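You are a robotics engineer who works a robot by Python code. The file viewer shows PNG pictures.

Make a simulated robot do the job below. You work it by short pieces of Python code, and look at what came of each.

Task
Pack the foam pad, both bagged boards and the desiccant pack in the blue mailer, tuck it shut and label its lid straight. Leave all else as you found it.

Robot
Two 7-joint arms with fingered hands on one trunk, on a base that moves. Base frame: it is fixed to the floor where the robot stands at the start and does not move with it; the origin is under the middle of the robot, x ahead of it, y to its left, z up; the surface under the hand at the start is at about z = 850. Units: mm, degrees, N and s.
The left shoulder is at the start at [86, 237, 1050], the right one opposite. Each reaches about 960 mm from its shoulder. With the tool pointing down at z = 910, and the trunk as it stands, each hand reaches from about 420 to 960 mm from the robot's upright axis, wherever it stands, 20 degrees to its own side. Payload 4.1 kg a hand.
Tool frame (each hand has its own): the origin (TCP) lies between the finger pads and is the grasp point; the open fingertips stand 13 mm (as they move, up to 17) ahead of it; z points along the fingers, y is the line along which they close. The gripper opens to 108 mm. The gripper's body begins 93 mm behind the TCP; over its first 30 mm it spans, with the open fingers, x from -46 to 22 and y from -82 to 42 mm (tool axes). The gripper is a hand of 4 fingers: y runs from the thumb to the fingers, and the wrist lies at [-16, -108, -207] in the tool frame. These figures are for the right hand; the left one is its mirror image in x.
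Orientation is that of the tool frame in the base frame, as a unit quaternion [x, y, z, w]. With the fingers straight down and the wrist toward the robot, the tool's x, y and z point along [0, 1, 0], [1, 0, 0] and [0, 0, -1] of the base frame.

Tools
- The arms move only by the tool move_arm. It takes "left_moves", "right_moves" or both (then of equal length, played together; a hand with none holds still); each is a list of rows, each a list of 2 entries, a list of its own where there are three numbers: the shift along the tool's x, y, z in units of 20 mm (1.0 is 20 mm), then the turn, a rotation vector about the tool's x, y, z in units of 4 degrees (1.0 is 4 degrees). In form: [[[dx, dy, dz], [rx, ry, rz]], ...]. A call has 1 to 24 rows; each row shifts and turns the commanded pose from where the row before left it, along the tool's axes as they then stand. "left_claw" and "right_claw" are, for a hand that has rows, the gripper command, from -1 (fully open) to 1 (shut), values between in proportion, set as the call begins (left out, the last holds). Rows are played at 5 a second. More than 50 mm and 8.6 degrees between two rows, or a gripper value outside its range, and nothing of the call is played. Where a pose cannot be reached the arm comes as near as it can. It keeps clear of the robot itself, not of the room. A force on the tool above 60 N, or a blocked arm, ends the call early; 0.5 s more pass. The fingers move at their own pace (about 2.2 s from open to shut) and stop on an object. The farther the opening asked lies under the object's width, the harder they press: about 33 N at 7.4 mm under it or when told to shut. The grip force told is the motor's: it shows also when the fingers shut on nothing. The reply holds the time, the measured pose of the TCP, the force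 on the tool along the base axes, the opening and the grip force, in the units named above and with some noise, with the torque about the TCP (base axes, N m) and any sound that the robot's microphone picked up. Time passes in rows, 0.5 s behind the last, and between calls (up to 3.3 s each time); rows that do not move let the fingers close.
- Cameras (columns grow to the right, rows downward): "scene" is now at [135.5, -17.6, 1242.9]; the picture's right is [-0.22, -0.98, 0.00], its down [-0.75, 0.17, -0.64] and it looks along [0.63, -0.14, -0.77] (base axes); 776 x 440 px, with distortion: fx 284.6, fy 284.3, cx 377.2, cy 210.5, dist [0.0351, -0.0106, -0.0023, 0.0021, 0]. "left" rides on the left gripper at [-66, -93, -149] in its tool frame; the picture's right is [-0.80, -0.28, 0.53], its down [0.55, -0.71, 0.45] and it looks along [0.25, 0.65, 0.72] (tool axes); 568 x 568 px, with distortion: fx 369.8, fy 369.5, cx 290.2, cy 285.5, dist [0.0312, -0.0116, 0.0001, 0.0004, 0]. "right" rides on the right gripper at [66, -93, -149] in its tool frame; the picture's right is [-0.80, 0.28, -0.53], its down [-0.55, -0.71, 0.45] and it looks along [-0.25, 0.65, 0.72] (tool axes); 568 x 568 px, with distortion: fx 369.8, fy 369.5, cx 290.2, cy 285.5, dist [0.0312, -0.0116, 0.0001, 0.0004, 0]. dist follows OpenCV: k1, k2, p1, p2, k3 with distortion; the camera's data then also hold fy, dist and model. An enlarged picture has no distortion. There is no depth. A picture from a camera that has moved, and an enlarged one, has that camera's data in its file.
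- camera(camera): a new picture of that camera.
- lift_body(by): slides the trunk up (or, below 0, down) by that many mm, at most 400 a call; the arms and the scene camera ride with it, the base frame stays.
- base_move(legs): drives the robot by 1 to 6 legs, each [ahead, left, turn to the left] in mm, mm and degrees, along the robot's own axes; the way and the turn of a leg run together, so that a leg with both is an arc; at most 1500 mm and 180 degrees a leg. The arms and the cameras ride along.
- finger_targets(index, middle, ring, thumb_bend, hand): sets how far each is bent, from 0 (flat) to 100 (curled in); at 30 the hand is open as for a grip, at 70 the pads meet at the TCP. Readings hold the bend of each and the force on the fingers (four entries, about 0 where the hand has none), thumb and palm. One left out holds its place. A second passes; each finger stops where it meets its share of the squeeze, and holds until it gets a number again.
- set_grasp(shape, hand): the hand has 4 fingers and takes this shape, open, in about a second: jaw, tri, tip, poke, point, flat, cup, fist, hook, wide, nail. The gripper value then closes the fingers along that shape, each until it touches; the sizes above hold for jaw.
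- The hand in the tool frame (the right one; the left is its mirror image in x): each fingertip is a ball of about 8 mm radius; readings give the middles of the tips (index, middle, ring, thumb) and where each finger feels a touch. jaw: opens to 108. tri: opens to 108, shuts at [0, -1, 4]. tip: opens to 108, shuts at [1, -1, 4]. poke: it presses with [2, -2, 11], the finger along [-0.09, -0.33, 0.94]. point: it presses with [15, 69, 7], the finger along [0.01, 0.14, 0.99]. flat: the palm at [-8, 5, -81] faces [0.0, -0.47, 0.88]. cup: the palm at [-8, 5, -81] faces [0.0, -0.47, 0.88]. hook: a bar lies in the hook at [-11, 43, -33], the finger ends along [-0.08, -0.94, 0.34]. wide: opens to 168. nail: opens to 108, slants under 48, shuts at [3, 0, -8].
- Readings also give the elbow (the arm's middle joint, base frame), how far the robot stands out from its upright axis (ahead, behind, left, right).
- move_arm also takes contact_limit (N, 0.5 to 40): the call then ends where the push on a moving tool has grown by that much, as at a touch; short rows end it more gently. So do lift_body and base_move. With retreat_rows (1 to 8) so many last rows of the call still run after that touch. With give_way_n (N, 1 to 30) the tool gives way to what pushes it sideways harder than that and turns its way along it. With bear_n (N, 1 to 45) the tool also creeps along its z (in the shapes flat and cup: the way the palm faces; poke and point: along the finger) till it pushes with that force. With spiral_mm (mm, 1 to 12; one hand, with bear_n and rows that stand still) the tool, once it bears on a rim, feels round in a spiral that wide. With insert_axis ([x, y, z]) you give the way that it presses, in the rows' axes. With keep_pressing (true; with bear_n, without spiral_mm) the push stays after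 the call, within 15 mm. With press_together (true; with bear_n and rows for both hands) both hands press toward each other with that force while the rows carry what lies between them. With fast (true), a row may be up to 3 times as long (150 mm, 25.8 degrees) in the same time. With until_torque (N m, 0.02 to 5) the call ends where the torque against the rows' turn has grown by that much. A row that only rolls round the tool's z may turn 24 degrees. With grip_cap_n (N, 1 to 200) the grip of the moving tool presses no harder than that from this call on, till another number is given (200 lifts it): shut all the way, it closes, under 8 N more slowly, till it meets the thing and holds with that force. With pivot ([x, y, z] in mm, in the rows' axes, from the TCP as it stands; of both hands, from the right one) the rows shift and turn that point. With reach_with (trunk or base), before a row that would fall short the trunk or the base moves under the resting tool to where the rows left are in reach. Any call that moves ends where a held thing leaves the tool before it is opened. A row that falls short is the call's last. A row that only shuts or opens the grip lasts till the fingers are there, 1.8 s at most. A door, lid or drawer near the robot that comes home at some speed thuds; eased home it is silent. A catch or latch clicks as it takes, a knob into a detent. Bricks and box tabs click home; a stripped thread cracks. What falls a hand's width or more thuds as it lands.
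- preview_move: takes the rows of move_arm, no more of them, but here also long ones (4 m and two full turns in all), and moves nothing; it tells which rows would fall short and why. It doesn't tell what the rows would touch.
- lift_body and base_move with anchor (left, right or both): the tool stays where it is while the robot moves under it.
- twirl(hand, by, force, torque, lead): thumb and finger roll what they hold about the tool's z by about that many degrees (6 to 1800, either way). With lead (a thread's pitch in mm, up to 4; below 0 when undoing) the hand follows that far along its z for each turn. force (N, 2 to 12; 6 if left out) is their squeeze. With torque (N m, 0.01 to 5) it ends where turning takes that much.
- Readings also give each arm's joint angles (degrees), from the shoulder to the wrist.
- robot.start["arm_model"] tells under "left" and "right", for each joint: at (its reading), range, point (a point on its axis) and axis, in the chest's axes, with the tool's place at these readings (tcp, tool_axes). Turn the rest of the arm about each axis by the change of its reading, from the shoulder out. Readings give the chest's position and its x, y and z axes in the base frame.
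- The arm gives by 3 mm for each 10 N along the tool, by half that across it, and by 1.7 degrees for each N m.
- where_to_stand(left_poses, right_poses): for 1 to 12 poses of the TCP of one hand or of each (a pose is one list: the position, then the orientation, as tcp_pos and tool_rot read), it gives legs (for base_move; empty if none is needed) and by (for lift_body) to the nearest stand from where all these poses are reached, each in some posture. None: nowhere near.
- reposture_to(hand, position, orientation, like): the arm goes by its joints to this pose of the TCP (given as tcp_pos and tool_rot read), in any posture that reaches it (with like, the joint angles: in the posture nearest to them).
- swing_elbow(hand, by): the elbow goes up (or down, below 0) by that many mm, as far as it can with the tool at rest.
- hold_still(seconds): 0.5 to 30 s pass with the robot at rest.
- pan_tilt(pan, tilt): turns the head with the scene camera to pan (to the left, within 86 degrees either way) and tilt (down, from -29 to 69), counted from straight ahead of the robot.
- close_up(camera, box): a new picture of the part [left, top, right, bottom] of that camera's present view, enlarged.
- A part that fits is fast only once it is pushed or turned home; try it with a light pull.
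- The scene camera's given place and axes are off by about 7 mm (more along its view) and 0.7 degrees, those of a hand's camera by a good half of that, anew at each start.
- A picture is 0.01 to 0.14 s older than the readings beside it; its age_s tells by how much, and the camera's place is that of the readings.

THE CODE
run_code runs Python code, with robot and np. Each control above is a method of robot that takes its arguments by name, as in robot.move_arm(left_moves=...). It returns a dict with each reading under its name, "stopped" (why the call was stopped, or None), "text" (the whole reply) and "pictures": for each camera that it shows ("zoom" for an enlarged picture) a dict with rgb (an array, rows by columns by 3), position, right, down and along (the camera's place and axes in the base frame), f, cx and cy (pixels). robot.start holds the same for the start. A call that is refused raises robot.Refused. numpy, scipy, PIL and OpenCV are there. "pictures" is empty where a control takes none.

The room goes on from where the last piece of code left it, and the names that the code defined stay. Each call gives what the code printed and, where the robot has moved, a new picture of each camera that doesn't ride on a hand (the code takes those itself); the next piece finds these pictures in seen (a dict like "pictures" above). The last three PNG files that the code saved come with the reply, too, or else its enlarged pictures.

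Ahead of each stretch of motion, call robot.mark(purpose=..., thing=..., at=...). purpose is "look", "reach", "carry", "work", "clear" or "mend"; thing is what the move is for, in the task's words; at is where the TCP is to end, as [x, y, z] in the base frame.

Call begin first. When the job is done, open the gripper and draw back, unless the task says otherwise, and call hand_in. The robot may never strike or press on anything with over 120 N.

Request:
begin()

```text
The code runs in /workdir/runs/start0.
clock: 0.0
left_tcp_pos: [562.8, 314.0, 977.4]
left_tool_rot: [0.707, 0.707, 0.0, 0.0]
left_ft_force: [0.1, -0.3, 0.0]
left_torque: [0.01, 0.01, -0.02]
left_grip_width: 107.5
left_finger_force: 0.1
left_shape: jaw
left_bend: [30.0, 30.0, 30.0, 30.0]
left_finger forces: [0.1, 0.1, 0.0, 0.1, 0.0, 0.0]
left_fingertips: [[-9.3, 61.5, 4.5], [9.9, 62.3, 3.7], [27.5, 62.0, -0.4], [6.6, -61.1, 1.8]]
left_joint angles: [45.8, 67.4, -15.3, 133.8, 66.2, -102.7, 58.7]
left_elbow: [287.7, 559.7, 987.8]
right_tcp_pos: [674.6, -170.6, 992.8]
right_tool_rot: [0.707, 0.707, 0.0, 0.0]
right_ft_force: [0.5, -0.2, -0.2]
right_torque: [0.03, -0.01, 0.01]
right_grip_width: 107.7
right_finger_force: 0.0
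right_shape: jaw
right_bend: [30.0, 30.0, 30.0, 30.0]
right_finger forces: [0.1, 0.0, 0.1, 0.0, 0.0, 0.1]
right_fingertips: [[8.8, 60.5, 4.5], [-9.9, 61.4, 4.8], [-28.0, 62.2, -0.3], [-7.5, -61.2, 2.4]]
right_joint angles: [80.5, 56.7, -47.1, 93.1, -114.0, 89.6, -131.5]
right_elbow: [401.9, -457.9, 1101.1]
trunk travel left (down, up): [-550.0, 390.0]
robot x, y, heading: [4.2, -3.0, 0.0]
stands out: [757.0, 289.0, 640.0, 539.0]
chest position: [3.8, 0.7, 1042.4]
chest axes: [[1.0, 0.0, -0.0042], [0.0, 1.0, -0.0005], [0.0042, 0.0005, 1.0]]
head pan, tilt: [-12.8, 49.9]
at 0 s; pictures: scene
```

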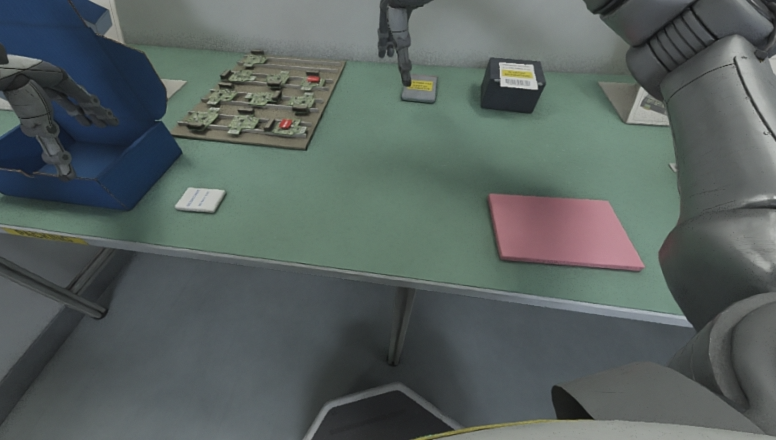

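```python
import json
from PIL import Image
print(robot.start.keys())
print(robot.start['arm_model'])
def save(p,name,scale=1):
    im=Image.fromarray(p['rgb'])
    if scale!=1: im=im.resize((int(im.width*scale),int(im.height*scale)),Image.LANCZOS)
    im.save(name+'.png')
s=robot.camera(camera='scene')['pictures']['scene']
print({k:v for k,v in s.items() if k!='rgb'})
l=robot.camera(camera='left')['pictures']['left']
r=robot.camera(camera='right')['pictures']['right']
print({k:v for k,v in l.items() if k!='rgb'})
save(s,'s',2);save(l,'l',1.5);save(r,'r',1.5)
```

```text
dict_keys(['stopped', 'text', 'clock', 'left_tcp_pos', 'left_tool_rot', 'left_ft_force', 'left_torque', 'left_grip_width', 'left_finger_force', 'left_shape', 'left_bend', 'left_finger forces', 'left_fingertips', 'left_joint angles', 'left_elbow', 'right_tcp_pos', 'right_tool_rot', 'right_ft_force', 'right_torque', 'right_grip_width', 'right_finger_force', 'right_shape', 'right_bend', 'right_finger forces', 'right_fingertips', 'right_joint angles', 'right_elbow', 'trunk travel left (down, up)', 'robot x, y, heading', 'stands out', 'chest position', 'chest axes', 'head pan, tilt', 'pictures', 'arm_model'])
{'left': {'at': [45.77, 67.41, -15.26, 133.83, 66.22, -102.68, 58.69], 'range': [[-66.0, 170.0], [-23.0, 147.0], [-147.0, 147.0], [2.0, 144.0], [-164.0, 164.0], [-115.0, 115.0], [-172.0, 172.0]], 'point': [[65.7, 165.1, 0.7], [81.2, 236.8, 7.0], [134.0, 336.3, -15.6], [282.8, 558.2, -53.2], [339.6, 482.8, 3.7], [444.6, 329.6, 145.7], [478.0, 329.7, 102.0]], 'axis': [[0.0012, -0.9552, -0.296], [0.6946, -0.2121, 0.6874], [-0.4593, -0.8662, 0.1969], [0.3513, -0.3808, -0.8553], [-0.2704, 0.8334, -0.482], [-0.6786, -0.5201, -0.5186], [-0.6069, -0.0007, 0.7948]], 'slides': [False, False, False, False, False,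 False, False], 'tcp': [554.1, 313.6, -60.6], 'tool_axes': [[-0.0008, 1.0, 0.0003], [1.0, 0.0008, 0.0064], [0.0064, 0.0003, -1.0]]}, 'right': {'at': [80.46, 56.75, -47.14, 93.07, -114.03, 89.65, -131.53], 'range': [[-66.0, 170.0], [-23.0, 147.0], [-147.0, 147.0], [2.0, 144.0], [-164.0, 164.0], [-115.0, 115.0], [-172.0, 172.0]], 'point': [[65.7, -166.2, 0.5], [87.0, -234.4, 17.9], [174.3, -308.7, 25.8], [396.0, -459.3, 57.0], [476.9, -399.4, 101.9], [557.1, -188.1, 161.8], [590.5, -188.0, 118.1]], 'axis': [[-0.0012, -0.9555, 0.295], [-0.1618, -0.291, -0.943], [0.76, -0.6462, 0.069], [-0.3096, -0.2666, 0.9127], [0.5299, 0.7486, 0.3984], [-0.5951, 0.663, -0.4542], [0.6075, 0.001, -0.7943]], 'slides': [False, False, False, False, False, False, False], 'tcp': [666.8, -171.7, -44.4], 'tool_axes': [[-0.0007, 1.0, 0.0007], [1.0, 0.0007, 0.0071], [0.0071, 0.0007, -1.0]]}}
{'position': array([ 135.5,  -17.6, 1242.9]), 'right': array([-0.221 , -0.9753,  0.0014]), 'down': array([-0.7486,  0.1687, -0.6412]), 'along': array([ 0.6251, -0.1428, -0.7674]), 'f': 284.6, 'cx': 377.2, 'cy': 210.5, 'fy': 284.3, 'dist': array([ 0.0351, -0.0106, -0.0023,  0.0021,  0.    ]), 'model': 'radial', 'age_s': 0.03}
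{'position': array([ 469.8,  248.4, 1125.8]), 'right': array([-0.2816, -0.7987, -0.5318]), 'down': array([-0.7069,  0.5474, -0.4478]), 'along': array([ 0.6488,  0.2498, -0.7188]), 'f': 369.8, 'cx': 290.2, 'cy': 285.5, 'fy': 369.5, 'dist': array([ 0.0312, -0.0116,  0.0001,  0.0004,  0.    ]), 'model': 'radial', 'age_s': 0.022}
at 0 s; pictures: s.png, l.png, r.png
```

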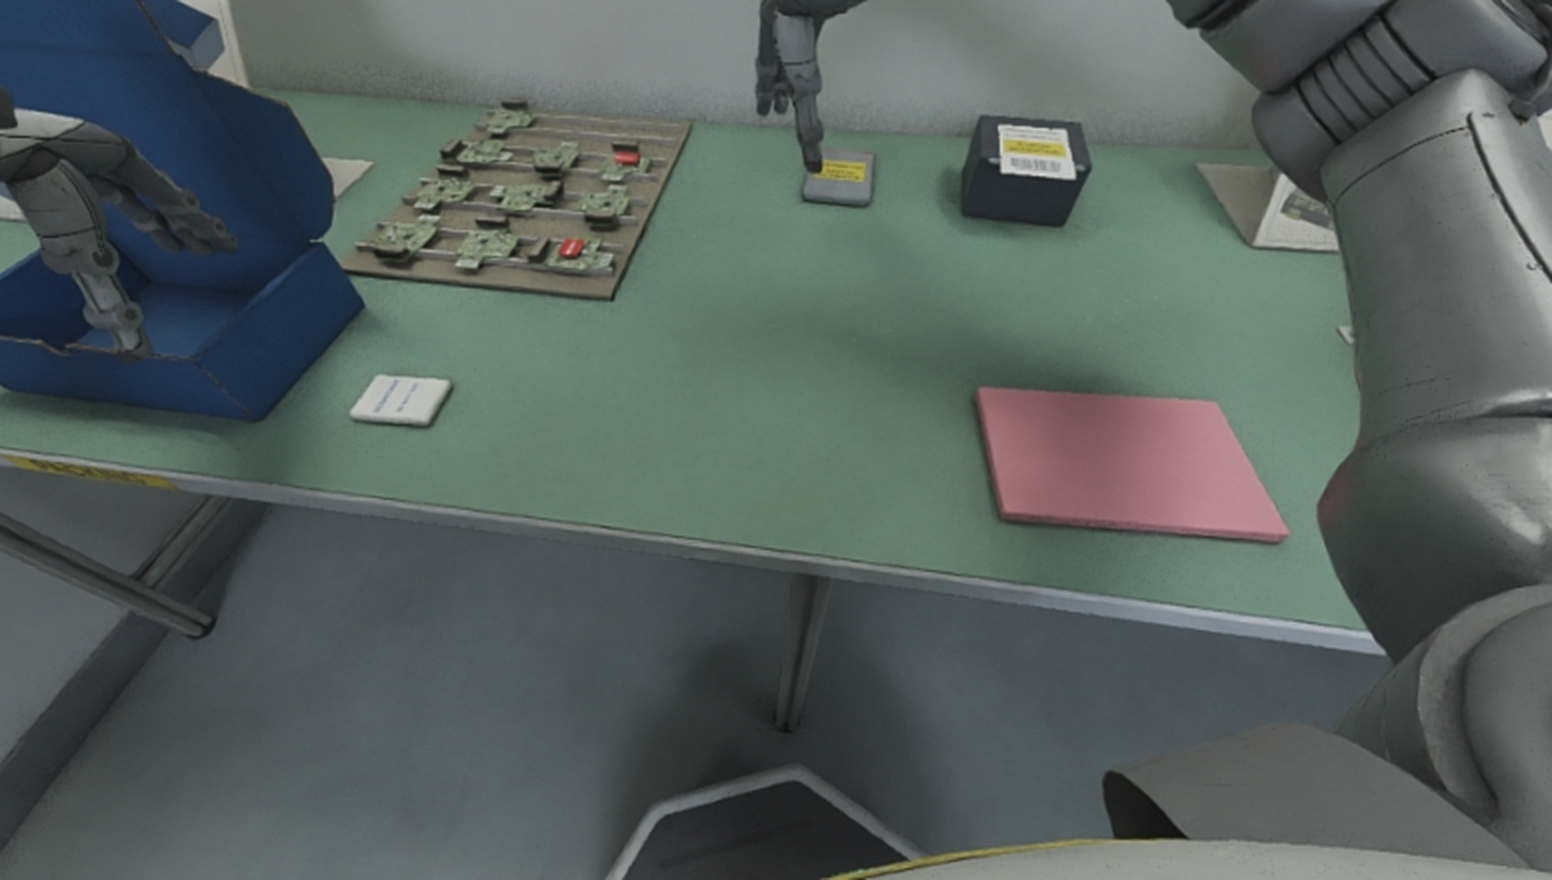

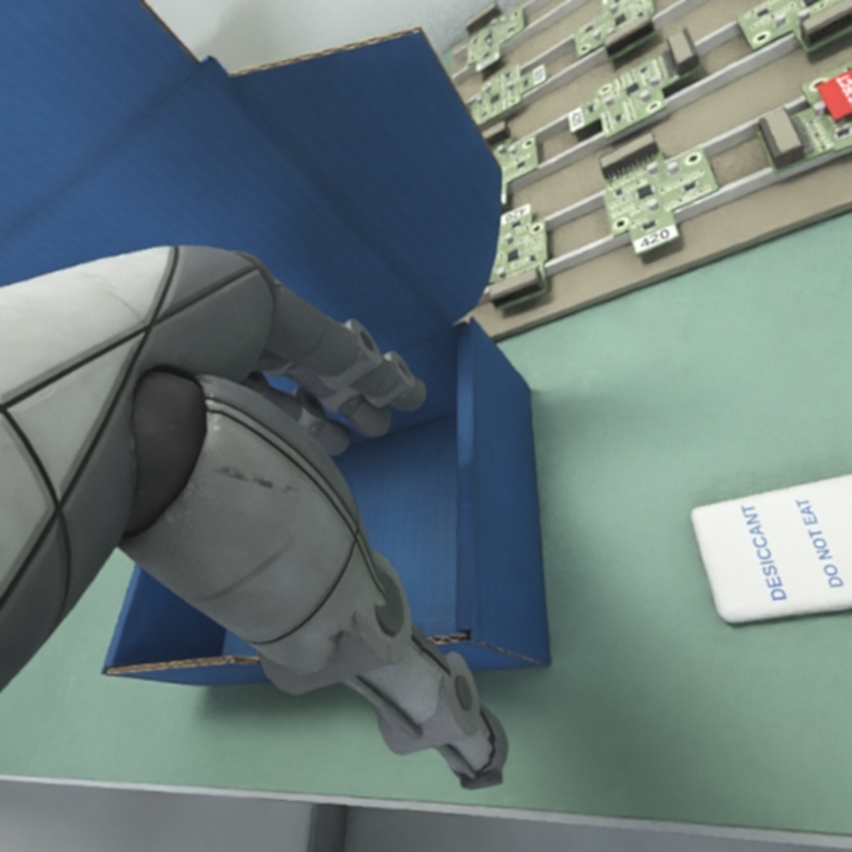

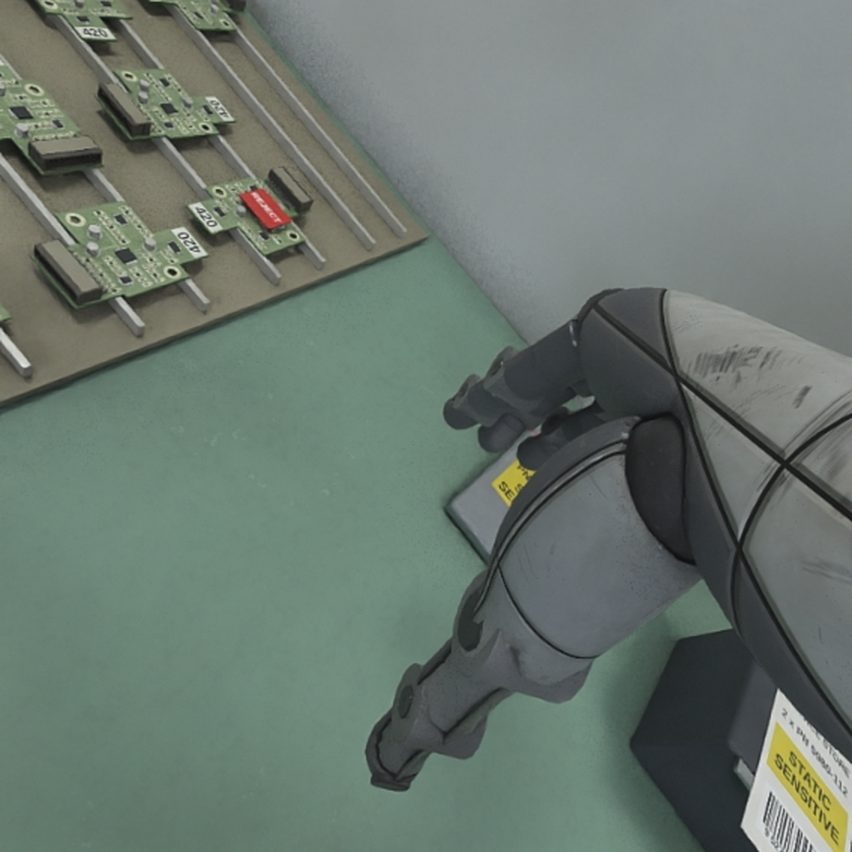

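```python
z=robot.close_up(camera='scene',box=[380,40,580,150])['pictures']['zoom']
print({k:v for k,v in z.items() if k!='rgb'}, z['rgb'].shape)
save(z,'z1')
s0=s
robot.mark(purpose='look',thing='blue mailer',at=[562.8,314.0,977.4])
o=robot.pan_tilt(pan=35,tilt=40)
print(o['text'])
s1=robot.camera(camera='scene')['pictures']['scene']
save(s1,'s1',2)
```

```text
{'position': array([ 135.5,  -17.6, 1242.9]), 'right': array([-0.221 , -0.9753,  0.0014]), 'down': array([-0.7486,  0.1687, -0.6412]), 'along': array([ 0.6251, -0.1428, -0.7674]), 'f': 1126.6, 'cx': -10.4, 'cy': 670.9, 'age_s': 0.03} (443, 776, 3)
clock: 1.6
left_tcp_pos: [562.7, 313.7, 977.4]
left_tool_rot: [0.707, 0.707, -0.001, 0.0]
left_ft_force: [-0.2, 0.0, 0.5]
left_torque: [0.01, -0.02, -0.01]
left_grip_width: 107.5
left_finger_force: 0.0
left_shape: jaw
left_bend: [30.0, 30.0, 30.0, 30.0]
left_finger forces: [0.0, 0.1, 0.0, 0.1, 0.1, 0.0]
left_fingertips: [[-9.3, 61.5, 4.5], [9.9, 62.3, 3.7], [27.5, 62.0, -0.4], [6.6, -61.1, 1.8]]
left_joint angles: [45.8, 67.4, -15.3, 133.8, 66.3, -102.7, 58.7]
left_elbow: [287.7, 559.7, 987.8]
right_tcp_pos: [674.5, -170.8, 992.9]
right_tool_rot: [0.707, 0.707, 0.0, 0.0]
right_ft_force: [0.6, 0.3, 0.6]
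right_torque: [0.0, -0.03, 0.04]
right_grip_width: 107.7
right_finger_force: 0.0
right_shape: jaw
right_bend: [30.0, 30.0, 30.0, 30.0]
right_finger forces: [0.0, 0.1, 0.0, 0.0, 0.0, 0.1]
right_fingertips: [[8.8, 60.5, 4.5], [-9.9, 61.4, 4.8], [-28.0, 62.2, -0.3], [-7.5, -61.2, 2.4]]
right_joint angles: [80.5, 56.8, -47.1, 93.0, -114.0, 89.7, -131.6]
right_elbow: [401.9, -457.9, 1101.1]
trunk travel left (down, up): [-550.0, 390.0]
robot x, y, heading: [4.2, -3.0, 0.0]
stands out: [757.0, 289.0, 639.0, 539.0]
chest position: [3.8, 0.8, 1042.4]
chest axes: [[1.0, 0.0, -0.0042], [0.0, 1.0, -0.0005], [0.0042, 0.0005, 1.0]]
head pan, tilt: [35.0, 40.0]
at 2 s; pictures: scene, z1.png, s1.png
```

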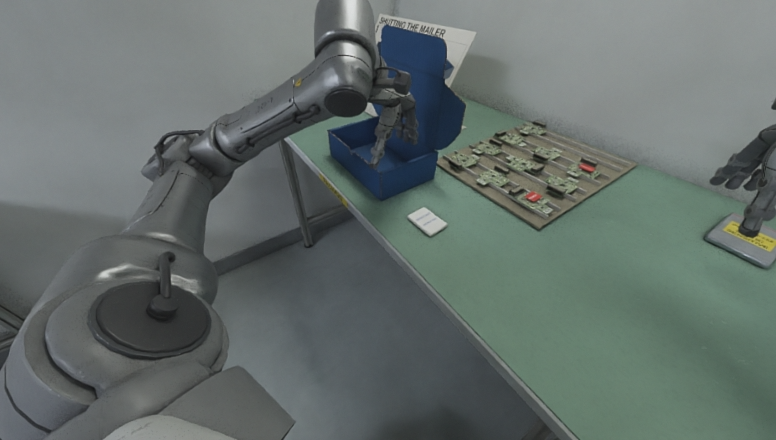

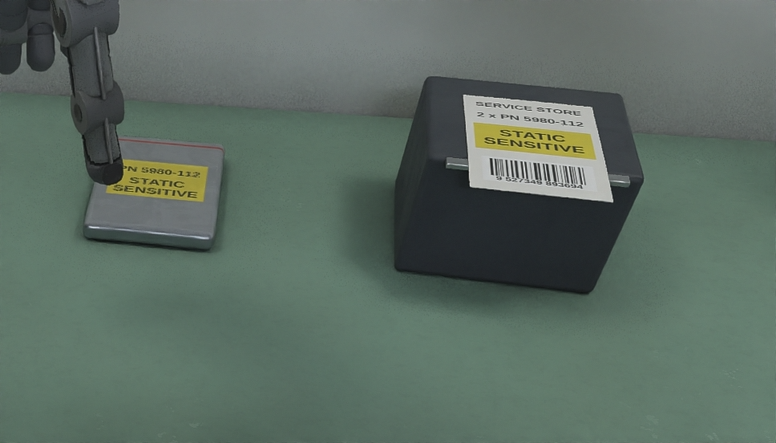

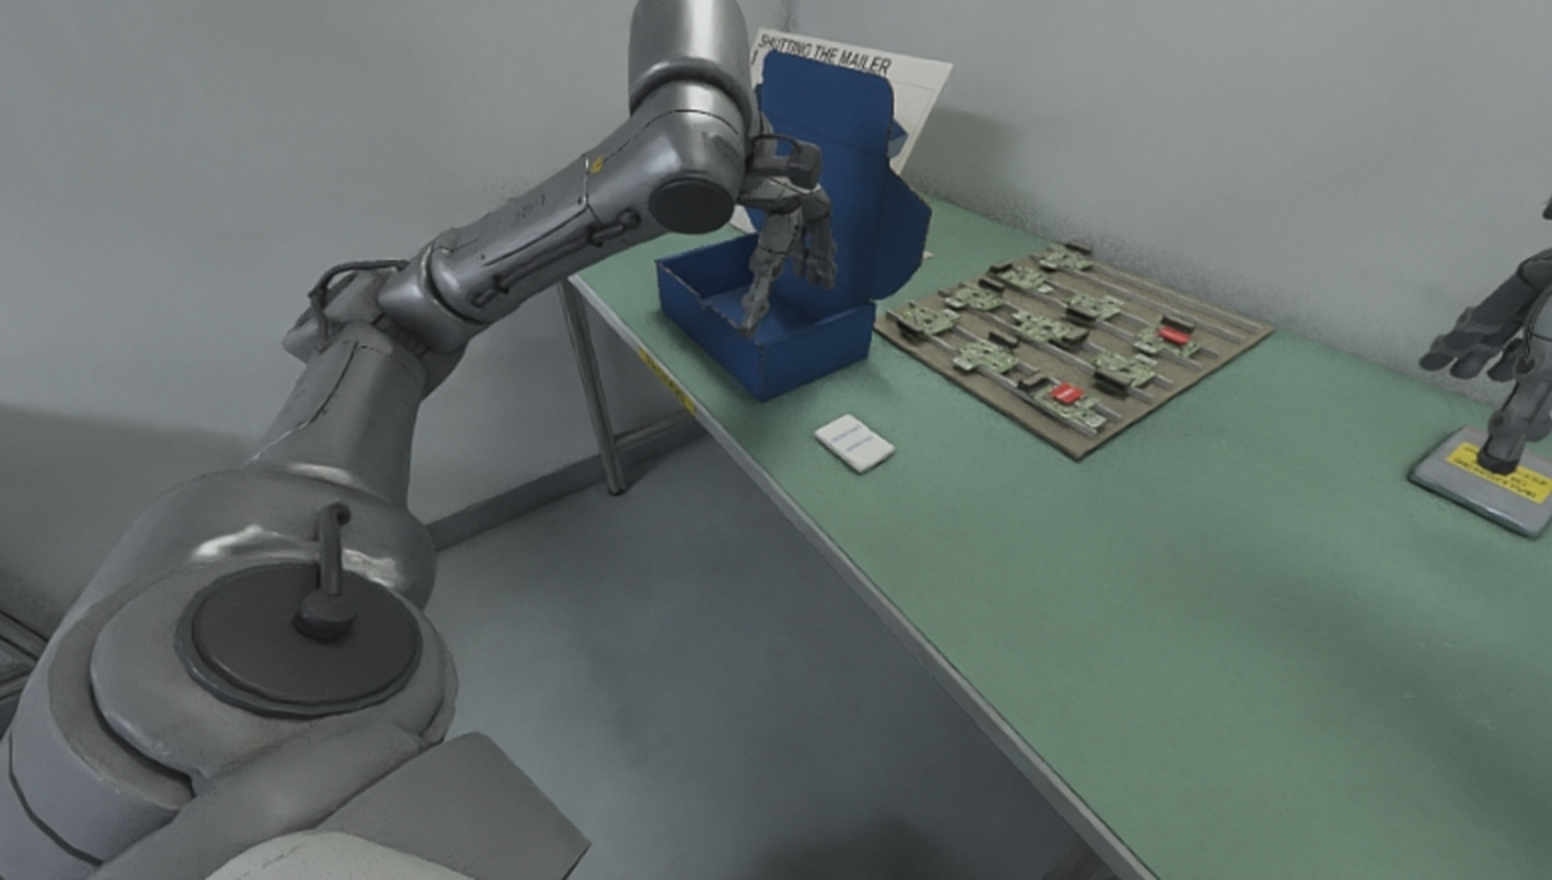

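```python
z2=robot.close_up(camera='scene',box=[300,0,520,220])['pictures']['zoom']
save(z2,'z2',1.5)
robot.mark(purpose='look',thing='bagged boards',at=[674.6,-170.6,992.8])
o=robot.pan_tilt(pan=-50,tilt=42)
s2=robot.camera(camera='scene')['pictures']['scene']
save(s2,'s2',2)
```

```text
at 4 s; pictures: scene, z2.png, s2.png
```

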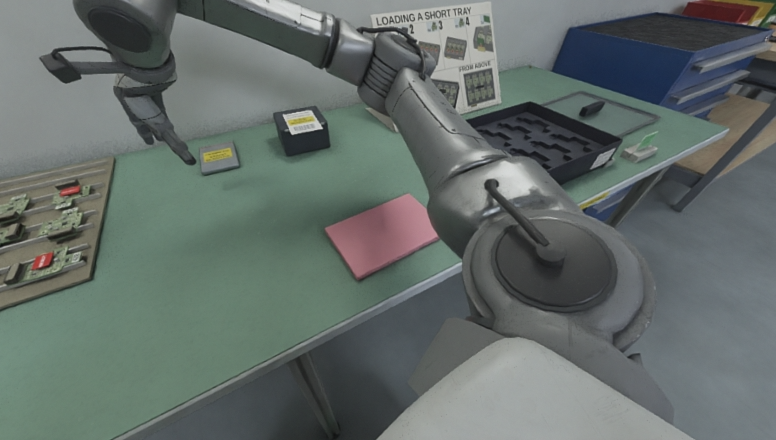

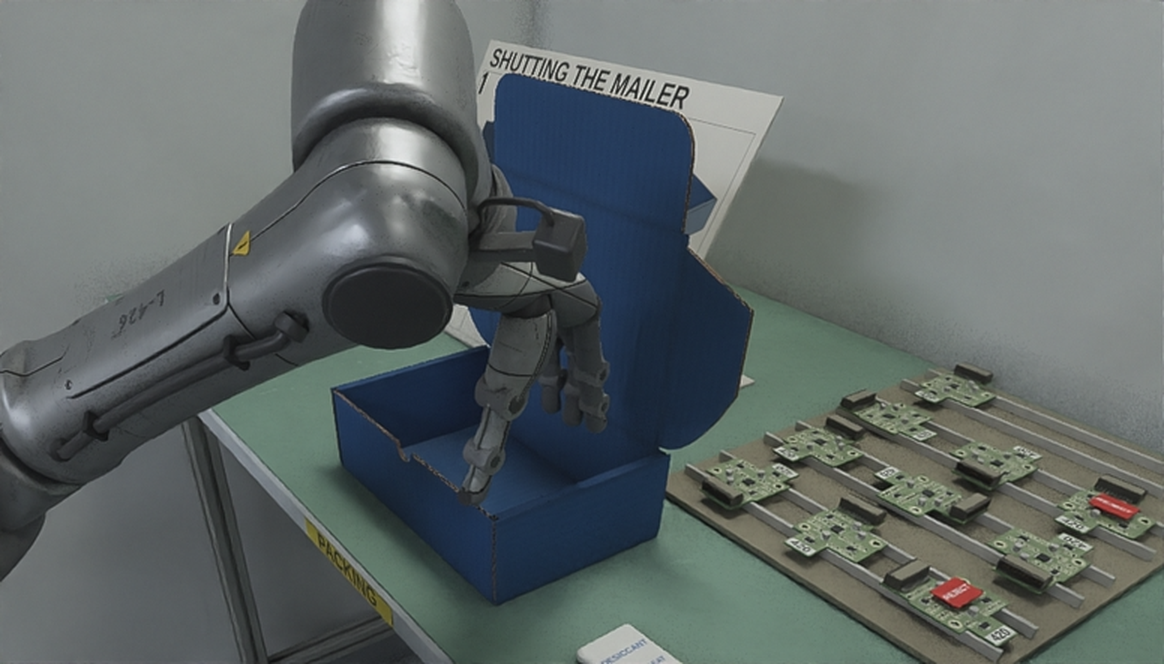

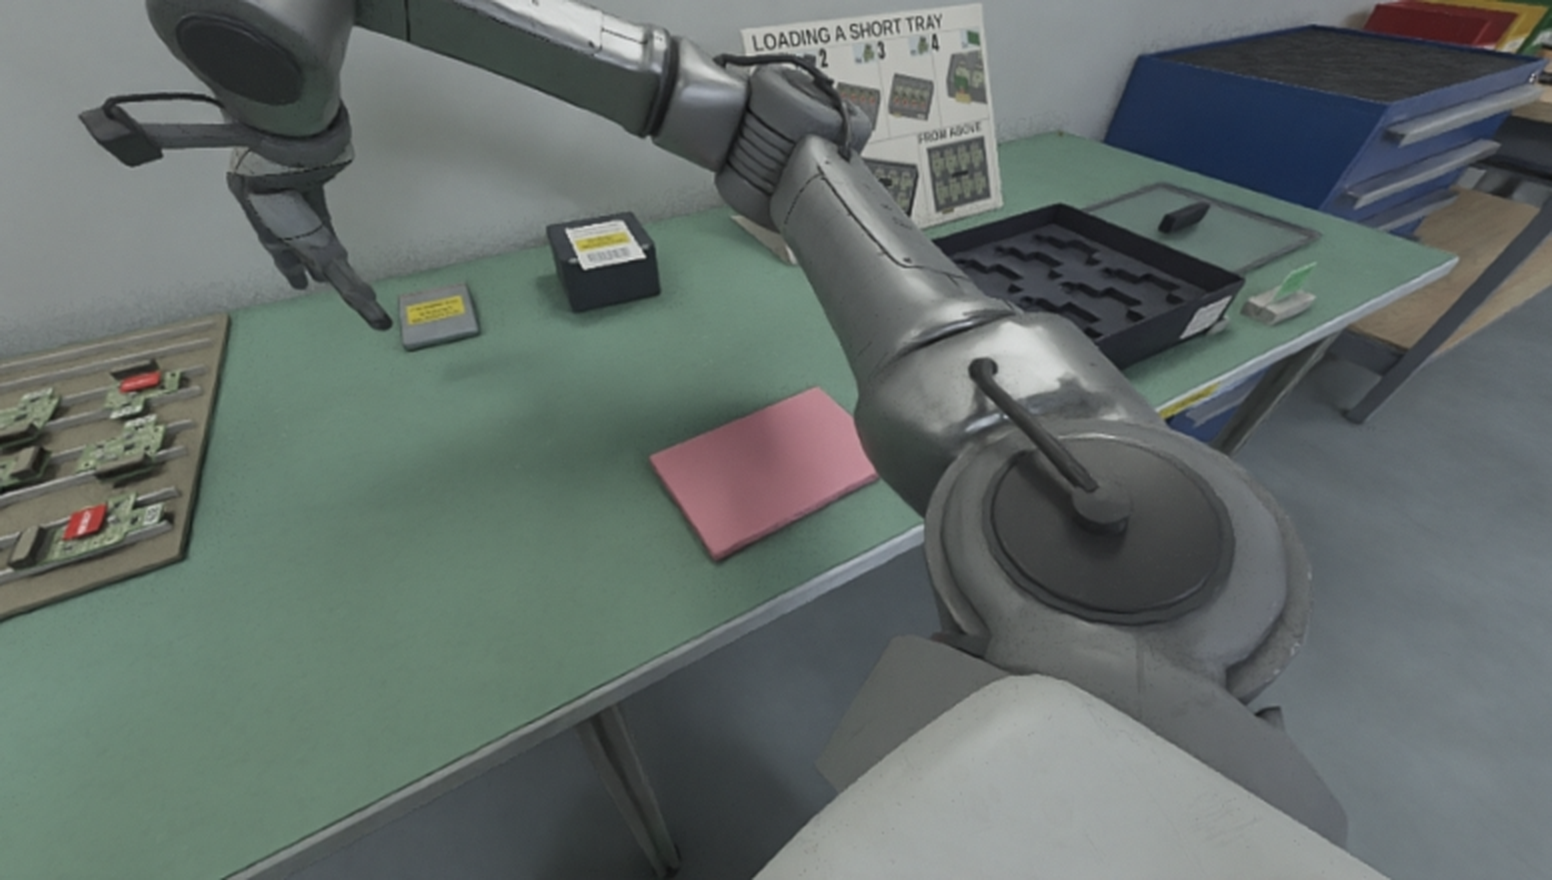

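```python
z3=robot.close_up(camera='scene',box=[180,90,350,190])['pictures']['zoom']
save(z3,'z3',1.5)
z4=robot.close_up(camera='scene',box=[300,160,480,290])['pictures']['zoom']
save(z4,'z4',1.5)
z5=robot.close_up(camera='scene',box=[440,40,776,240])['pictures']['zoom']
save(z5,'z5',1.5)
```

```text
at 4 s; pictures: z3.png, z4.png, z5.png
```

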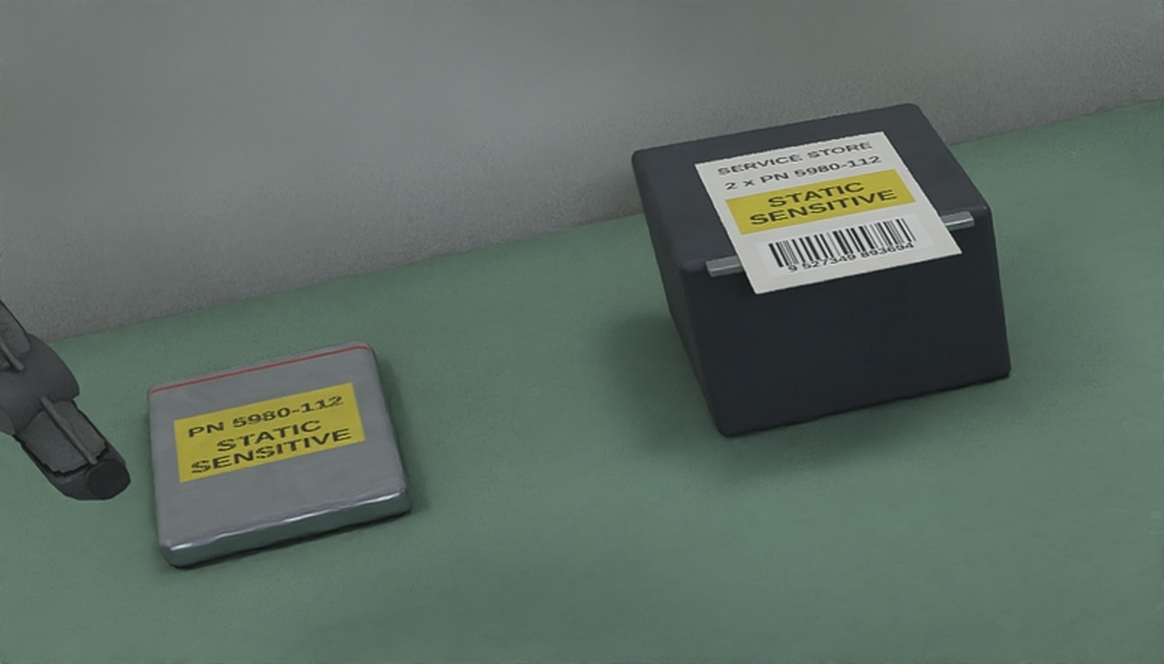

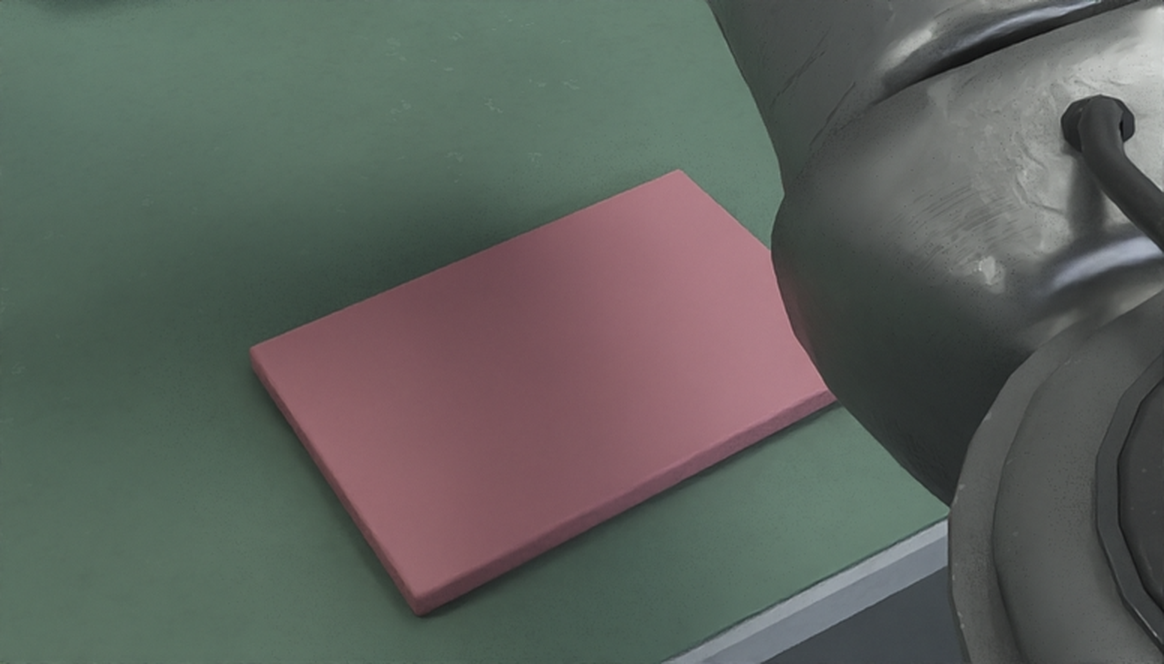

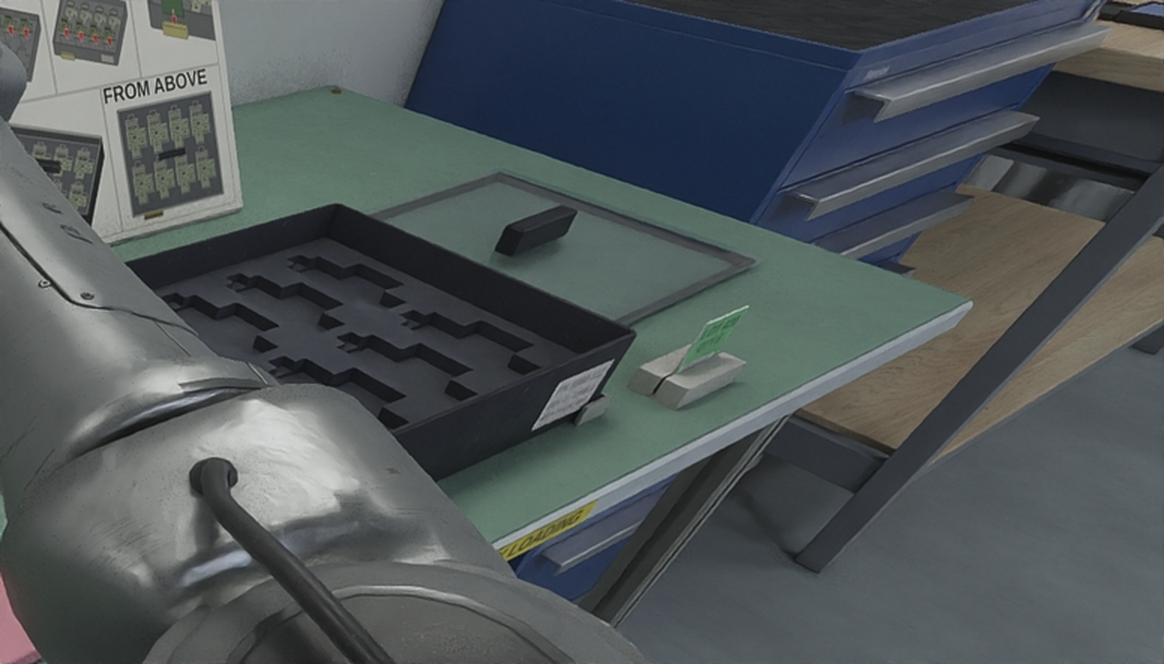

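```python
import cv2
from scipy.spatial.transform import Rotation as Rot
np.set_printoptions(precision=1,suppress=True,linewidth=160)
def ray(p,u,v):
    fy=p.get('fy',p['f'])
    if 'dist' in p and p['dist'] is not None:
        K=np.array([[p['f'],0,p['cx']],[0,fy,p['cy']],[0,0,1.]])
        xy=cv2.undistortPoints(np.array([[[u,v]]],float),K,np.array(p['dist'],float))[0,0]
    else: xy=[(u-p['cx'])/p['f'],(v-p['cy'])/fy]
    d=np.array(p['right'])*xy[0]+np.array(p['down'])*xy[1]+np.array(p['along'])
    return np.array(p['position'],float),d/np.linalg.norm(d)
def onz(p,u,v,z=850,sc=1):
    if sc!=1: u=(u+.5)/sc-.5; v=(v+.5)/sc-.5
    o,d=ray(p,u,v); return o+d*(z-o[2])/d[2]
def proj(p,X,sc=1):
    X=np.atleast_2d(np.array(X,float))-np.array(p['position'])
    c=np.stack([X@p['right'],X@p['down'],X@p['along']],1)
    K=np.array([[p['f'],0,p['cx']],[0,p.get('fy',p['f']),p['cy']],[0,0,1.]])
    D=np.array(p['dist'],float) if 'dist' in p else np.zeros(5)
    uv=cv2.projectPoints(c,np.zeros(3),np.zeros(3),K,D)[0][:,0]
    return (uv+.5)*sc-.5
def tri(*obs):
    A=np.zeros((3,3));b=np.zeros(3);R=[]
    for ob in obs:
        p,u,v=ob[:3]; sc=ob[3] if len(ob)>3 else 1
        o,d=ray(p,(u+.5)/sc-.5,(v+.5)/sc-.5); M=np.eye(3)-np.outer(d,d);A+=M;b+=M@o;R.append((o,M))
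    X=np.linalg.solve(A,b)
    return X,[round(float(np.linalg.norm(M@(X-o))),1) for o,M in R]
print('foam top', [onz(s0,*q,z=860,sc=2) for q in [(978,388),(1216,402),(1288,535),(1002,512)]])
print('foam z4', [onz(z4,*q,z=860,sc=1.5) for q in [(251,349),(680,170),(418,600)]], onz(z4,420,616,850,1.5))
print('table front', [onz(s0,*q,sc=2) for q in [(10,452),(400,502),(800,558),(1370,632)]])
print('table back', [onz(s0,*q,sc=2) for q in [(270,90),(700,122),(1240,148)]])
print('desic', [onz(s0,*q,z=856,sc=2) for q in [(376,375),(453,380),(430,421),(350,413)]])
print('desic l', [onz(l,*q,z=856,sc=1.5) for q in [(691,511),(725,622)]])
print('bag', [onz(z3,*q,z=860,sc=1.5) for q in [(148,385),(372,343),(410,490),(165,548)]], [onz(z3,*q,z=850,sc=1.5) for q in [(172,568),(411,512)]])
print('disp bottom', [onz(z3,*q,z=850,sc=1.5) for q in [(722,436),(1011,376)]])
print('box bottom', [onz(z2,*q,z=850,sc=1.5) for q in [(341,464),(497,604),(657,538)]],[onz(l,*q,z=850,sc=1.5) for q in [(550,665),(531,391)]], [onz(s0,*q,sc=2) for q in [(258,420),(364,308)]])
print('FR bottom',tri((z2,497,604,1.5),(l,550,665,1.5)))
print('FR top',tri((z2,495,517,1.5),(l,470,634,1.5)))
print('FL top',tri((z2,332,388,1.5),(l,104,671,1.5)))
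print('BR top',tri((z2,668,454,1.5),(l,472,320,1.5)))
print('flap tip',tri((z2,752,310,1.5),(l,420,29,1.5)))
print('lid corner',tri((z2,686,234,1.5),(l,212,57,1.5)))
print('corner?',onz(s0,1340,332,850,2))
```

```text
foam top [array([ 441.3, -296.7,  860. ]), array([ 379. , -490.3,  860. ]), array([ 254.1, -446.2,  860. ]), array([ 316.9, -253.8,  860. ])]
foam z4 [array([ 436.9, -298.8,  860. ]), array([ 375.9, -492.4,  860. ]), array([ 312. , -257.2,  860. ])] [ 312.4 -257.9  850. ]
table front [array([558.3, 527.5, 850. ]), array([435.7, 204. , 850. ]), array([318.1, -94.1, 850. ]), array([ 183.8, -451.6,  850. ])]
table back [array([1332.9,  540.4,  850. ]), array([1073.5, -141.6,  850. ]), array([ 800. , -880.9,  850. ])]
desic [array([583.6, 245. , 856. ]), array([561.7, 174.9, 856. ]), array([513.5, 189. , 856. ]), array([538.3, 258.2, 856. ])]
desic l [array([578.9, 239.3, 856. ]), array([530.8, 254.7, 856. ])]
bag [array([ 918.8, -286.1,  860. ]), array([ 881.7, -363.3,  860. ]), array([ 766.8, -313.4,  860. ]), array([ 799.3, -235.7,  860. ])] [array([ 802.1, -235.6,  850. ]), array([ 769.1, -311.7,  850. ])]
disp bottom [array([ 724. , -421.8,  850. ]), array([ 670.6, -529.9,  850. ])]
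box bottom [array([650.4, 580.8, 850. ]), array([559. , 341.5, 850. ]), array([707.6, 282.4, 850. ])] [array([548.8, 334.6, 850. ]), array([699. , 275.1, 850. ])] [array([552.9, 338.5, 850. ]), array([699. , 279.7, 850. ])]
FR bottom (array([544.5, 330.9, 864. ]), [0.7, 0.7])
FR top (array([545.7, 333. , 936.6]), [1.6, 1.6])
FL top (array([638.5, 566.9, 930.4]), [3.1, 3.1])
BR top (array([681.7, 273.4, 942.1]), [0.1, 0.1])
flap tip (array([ 669.8,  228.2, 1060.1]), [0.7, 0.7])
lid corner (array([ 690.1,  286.1, 1089.5]), [1.8, 1.8])
corner? [ 439.3 -686.6  850. ]
at 4 s; pictures: none, as the robot has not moved
```

```python
th=np.radians(-20.9)
N=np.array([np.cos(th),np.sin(th),0]);U=np.array([-np.sin(th),np.cos(th),0]);Z=np.array([0,0,1.])
RT=np.stack([N,U,Z],1)   # table -> base
def T(X): return np.array(X,float)@RT
def B(X): return np.array(X,float)@RT.T
print('wall floor', [T(onz(s1,*q,z=0,sc=2)) for q in [(435,550),(600,485),(720,438)]], [T(onz(s0,*q,z=0,sc=2)) for q in [(5,800),(270,510)]])
print('table corner',T(onz(s1,565,272,850,2)), T(onz(s1,700,205,850,2)))
print('leg',T(onz(s1,617,495,0,2)),T(onz(s0,787,732,0,2)),T(onz(s0,205,637,0,2)))
print('base front',[T(onz(s0,*q,z=250,sc=2)) for q in [(800,768),(655,805)]])
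print('rack',[T(onz(s1,*q,z=853,sc=2)) for q in [(875,328),(1080,460),(1275,328),(1060,240)]])
print('card', T(onz(z2,752,382,850,1.5)),T(onz(s0,374,162,850,2)))
z6=robot.close_up(camera='left',box=[200,150,420,470])['pictures']['zoom'];save(z6,'z6',1.5)
z7=robot.close_up(camera='left',box=[100,0,380,280])['pictures']['zoom'];save(z7,'z7',1.5)
```

```text
wall floor [array([ -77.1, 1367. ,    0. ]), array([ 380.6, 1344. ,    0. ]), array([ 791.4, 1321.7,    0. ])] [array([  81.9, 1390.8,    0. ]), array([ 703.4, 1327.1,    0. ])]
table corner [328.6 971.2 850. ] [ 656.1 1108.9  850. ]
leg [ 406.3 1277.3    0. ] [389.7   4.4   0. ] [ 399.5 1250.6    0. ]
base front [array([293.3, -14.1, 250. ]), array([217.9, 189. , 250. ])]
rack [array([615.2, 562.9, 853. ]), array([606., 258., 853.]), array([1040.3,  263.4,  853. ]), array([1072.8,  595.9,  853. ])]
card [853.9 682.8 850. ] [851.9 677.3 850. ]
at 4 s; pictures: z6.png, z7.png
```

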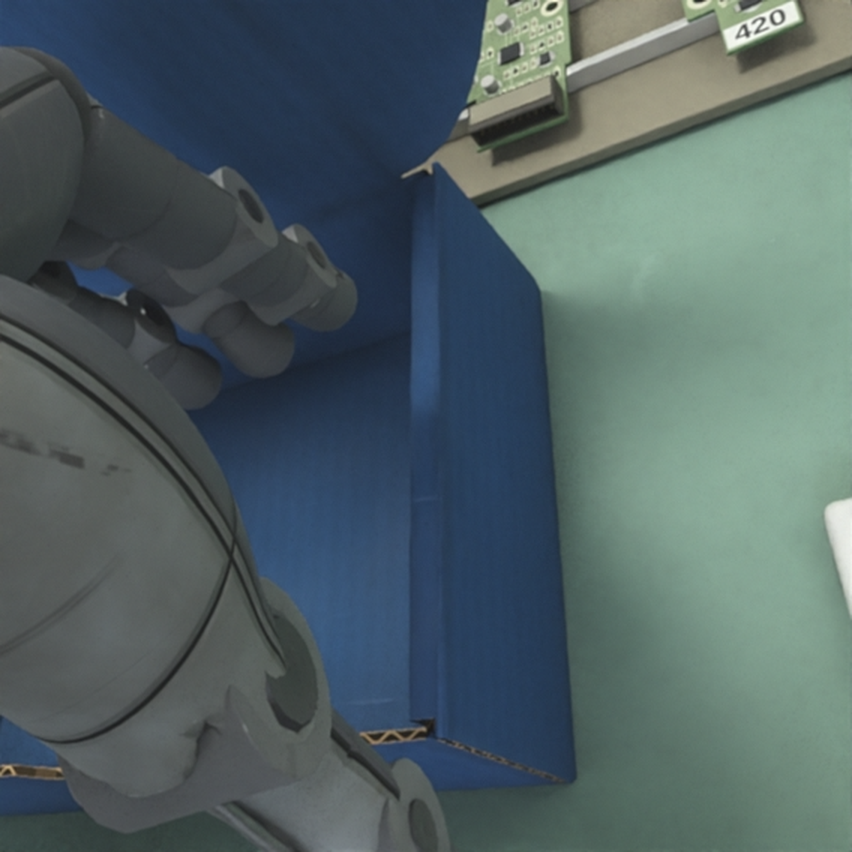

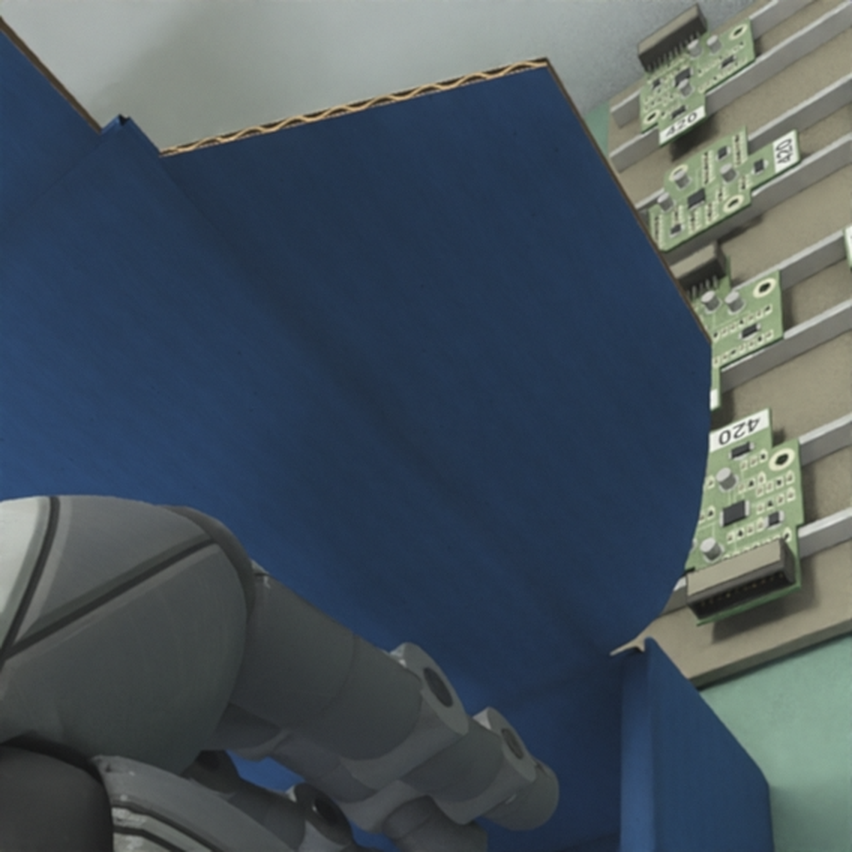

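```python
from scipy.spatial.transform import Slerp
from scipy.interpolate import CubicSpline, PchipInterpolator
last=dict(o)
def upd(o):
    global last
    last.update({k:v for k,v in o.items() if k!='pictures'}); return o
def pose(h): return np.array(last[h+'_tcp_pos'],float), Rot.from_quat(last[h+'_tool_rot'])
R0=Rot.from_matrix(np.array([[0,1,0],[1,0,0],[0,0,-1.]]).T)
def Rz(a): return Rot.from_rotvec([0,0,np.radians(a)])
def Rax(ax,a): ax=np.array(ax,float); return Rot.from_rotvec(ax/np.linalg.norm(ax)*np.radians(a))
def down(yaw): return Rz(yaw)*R0     # yaw of tool y in base frame
def rows_from(P,Rs):
    rows=[]
    for i in range(1,len(P)):
        d=Rs[i-1].inv().apply(P[i]-P[i-1])/20
        r=np.degrees((Rs[i-1].inv()*Rs[i]).as_rotvec())/4
        rows.append([[float(x) for x in d],[float(x) for x in r]])
    return rows
def path(start,wps,n=None,v=40,w=7.0,ease=True):
    P=[np.array(start[0],float)]+[np.array(x[0],float) for x in wps]; Rs=[start[1]]+[x[1] for x in wps]
    c=[max(np.linalg.norm(P[i+1]-P[i])/v,np.degrees((Rs[i].inv()*Rs[i+1]).magnitude())/w,1e-3) for i in range(len(wps))]
    t=np.r_[0,np.cumsum(c)]
    f=PchipInterpolator(t,np.array(P)) if len(P)>2 else (lambda x: P[0]+np.outer(x/t[-1],P[1]-P[0]))
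    sl=Slerp(t,Rot.concatenate(Rs))
    auto=n is None
    if auto: n=max(1,int(np.ceil(t[-1]+(1.5 if ease else 0))))
    while True:
        wt=np.ones(n)
        if ease and n>=4: wt[0]=wt[-1]=0.4; wt[1]=wt[-2]=0.85
        ts=np.r_[0,np.cumsum(wt)]/wt.sum()*t[-1]; ts[-1]=t[-1]; ts=np.clip(ts,0,t[-1])
        PP=f(ts);RR=sl(ts); rows=rows_from(PP,RR)
        ok=all(np.linalg.norm(a)*20<49.5 and np.linalg.norm(b)*4<8.5 for a,b in rows)
        if ok or not auto: break
        n+=1
    assert ok,'rows too long'
    return rows
def brief(o,hs=('left','right')):
    print('t',o.get('clock'),'stopped:',o.get('stopped'))
    for h in hs:
        p,R=pose(h)
        print(h,'T',T(p),'base',p,'F_T',T(last[h+'_ft_force']),'w',last[h+'_grip_width'],'gf',last[h+'_finger_force'],'ff',last[h+'_finger forces'],'J',last[h+'_joint angles'])
    known=('clock','left_','right_','trunk','robot x','stands','chest','head')
    for ln in o['text'].split('\n'):
        if not ln.startswith(known): print('  >>',ln)
def mkrows(L=None,R=None,n=None,**pk):
    a={}
    if n is None:
        n=max(len(path(pose(h),w,**pk)) for h,w in (('left',L),('right',R)) if w)
    if L: a['left_moves']=path(pose('left'),L,n=n,**pk)
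    if R: a['right_moves']=path(pose('right'),R,n=n,**pk)
    return a
def go(L=None,R=None,n=None,v=40,w=7.0,ease=True,quiet=False,**kw):
    a=mkrows(L,R,n,v=v,w=w,ease=ease)
    o=upd(robot.move_arm(**a,**kw))
    if not quiet: brief(o,[h for h,x in (('left',L),('right',R)) if x])
    return o
def prev(L=None,R=None,n=None,**pk):
    a=mkrows(L,R,n,**pk); o=robot.preview_move(**a); print(len(list(a.values())[0]),'rows:',o['text']); return o
def tips(h):
    p,R=pose(h); return p+R.apply(np.array(last[h+'_fingertips']))
def cam(c): return robot.camera(camera=c)['pictures'][c]
def zoom(c,box): return robot.close_up(camera=c,box=[int(round(b)) for b in box])['pictures']['zoom']
fc=np.array([346,-373,0.]); fy=-18.3
fu=Rz(fy).apply([0,1,0])
pg=fc-55*fu
print(pg)
prev(L=[([540,150,1030],down(-45))],R=[([pg[0],pg[1],950],down(fy))])
prev(R=[([pg[0],pg[1],950],down(fy)),([pg[0],pg[1],855],down(fy))])
bagc=np.array([841,-300,862.])
for tilt in (0,15):
    Rb=Rax(U,-tilt)*down(-113.5)
    print(Rb.as_matrix().T.round(2).tolist())
    print(robot.where_to_stand(left_poses=[list(bagc)+list(Rb.as_quat()),list(bagc+[0,0,80])+list(Rb.as_quat())])['text'])
```

```text
[ 328.7 -425.2    0. ]
13 rows: every row is in reach
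left fingertips at the last pose, as now bent (base frame): [[575.0, 101.0, 1027.0], [589.0, 114.0, 1027.0], [602.0, 127.0, 1031.0], [500.0, 199.0, 1029.0]]
right fingertips at the last pose, as now bent (base frame): [[389.0, -436.0, 947.0], [384.0, -455.0, 947.0], [378.0, -472.0, 951.0], [268.0, -413.0, 949.0]]
20 rows: every row is in reach
right fingertips at the last pose, as now bent (base frame): [[389.0, -436.0, 852.0], [384.0, -455.0, 852.0], [378.0, -472.0, 856.0], [268.0, -413.0, 854.0]]
[[0.92, -0.4, 0.0], [-0.4, -0.92, 0.0], [0.0, -0.0, -1.0]]
legs: [[150.0, -450.0, 0.0], [0.0, 0.0, -30.0]]
by: 100.0
[[0.89, -0.39, 0.26], [-0.4, -0.92, -0.01], [0.24, -0.09, -0.97]]
legs: [[75.0, -300.0, 0.0], [0.0, 0.0, -30.0]]
by: 100.0
at 4 s; pictures: scene
```

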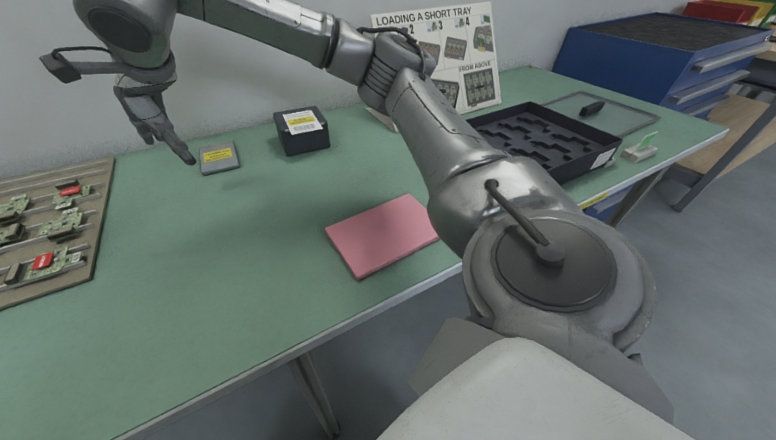

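```python
robot.mark(purpose='reach',thing='foam pad',at=[float(pg[0]),float(pg[1]),858])
o=upd(robot.set_grasp(shape='wide',hand='right'))
print(last['right_fingertips'],last['right_grip_width'])
o=go(L=[([540,150,1030],down(-45))],R=[([pg[0],pg[1],930],down(fy))],right_claw=-0.8)
print(last['right_fingertips'],last['right_grip_width'], last['right_elbow'])
r1=cam('right');save(r1,'r1',1.5)
l1=cam('left');save(l1,'l1',1.5)
s3=cam('scene');save(s3,'s3',2)
```

```text
[[8.5, 90.1, -18.2], [-9.5, 90.0, -17.0], [-27.7, 88.9, -20.0], [-10.0, -88.8, -15.3]] 163.9
t 8.2 stopped: None
left T [ 449.7  331.1 1032. ] base [ 538.2  148.9 1032. ] F_T [-0.5 -0.1  0.4] w 107.5 gf 0.0 ff [0.0, 0.0, 0.0, 0.1, 0.1, 0.1] J [64.5, 55.9, -21.7, 130.1, 86.0, -95.5, 35.3]
right T [ 459.9 -280.8  931.1] base [ 329.5 -426.4  931.1] F_T [-0.5  1.  -0.4] w 150.5 gf 0.1 ff [0.1, 0.0, 0.0, 0.0, 0.0, 0.0] J [53.9, 143.2, -60.3, 141.8, -89.7, 40.0, -130.1]
  >> left joints allow a turn about the tool's z of: [200.0, -180.0]
  >> right joints allow a turn about the tool's z of: [320.0, -20.0]
[[9.4, 82.6, -10.7], [-9.3, 82.5, -10.8], [-27.9, 83.9, -15.3], [-10.1, -83.0, -12.0]] 150.5 [-68.0, -507.4, 1271.7]
at 8 s; pictures: scene, r1.png, l1.png, s3.png
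```

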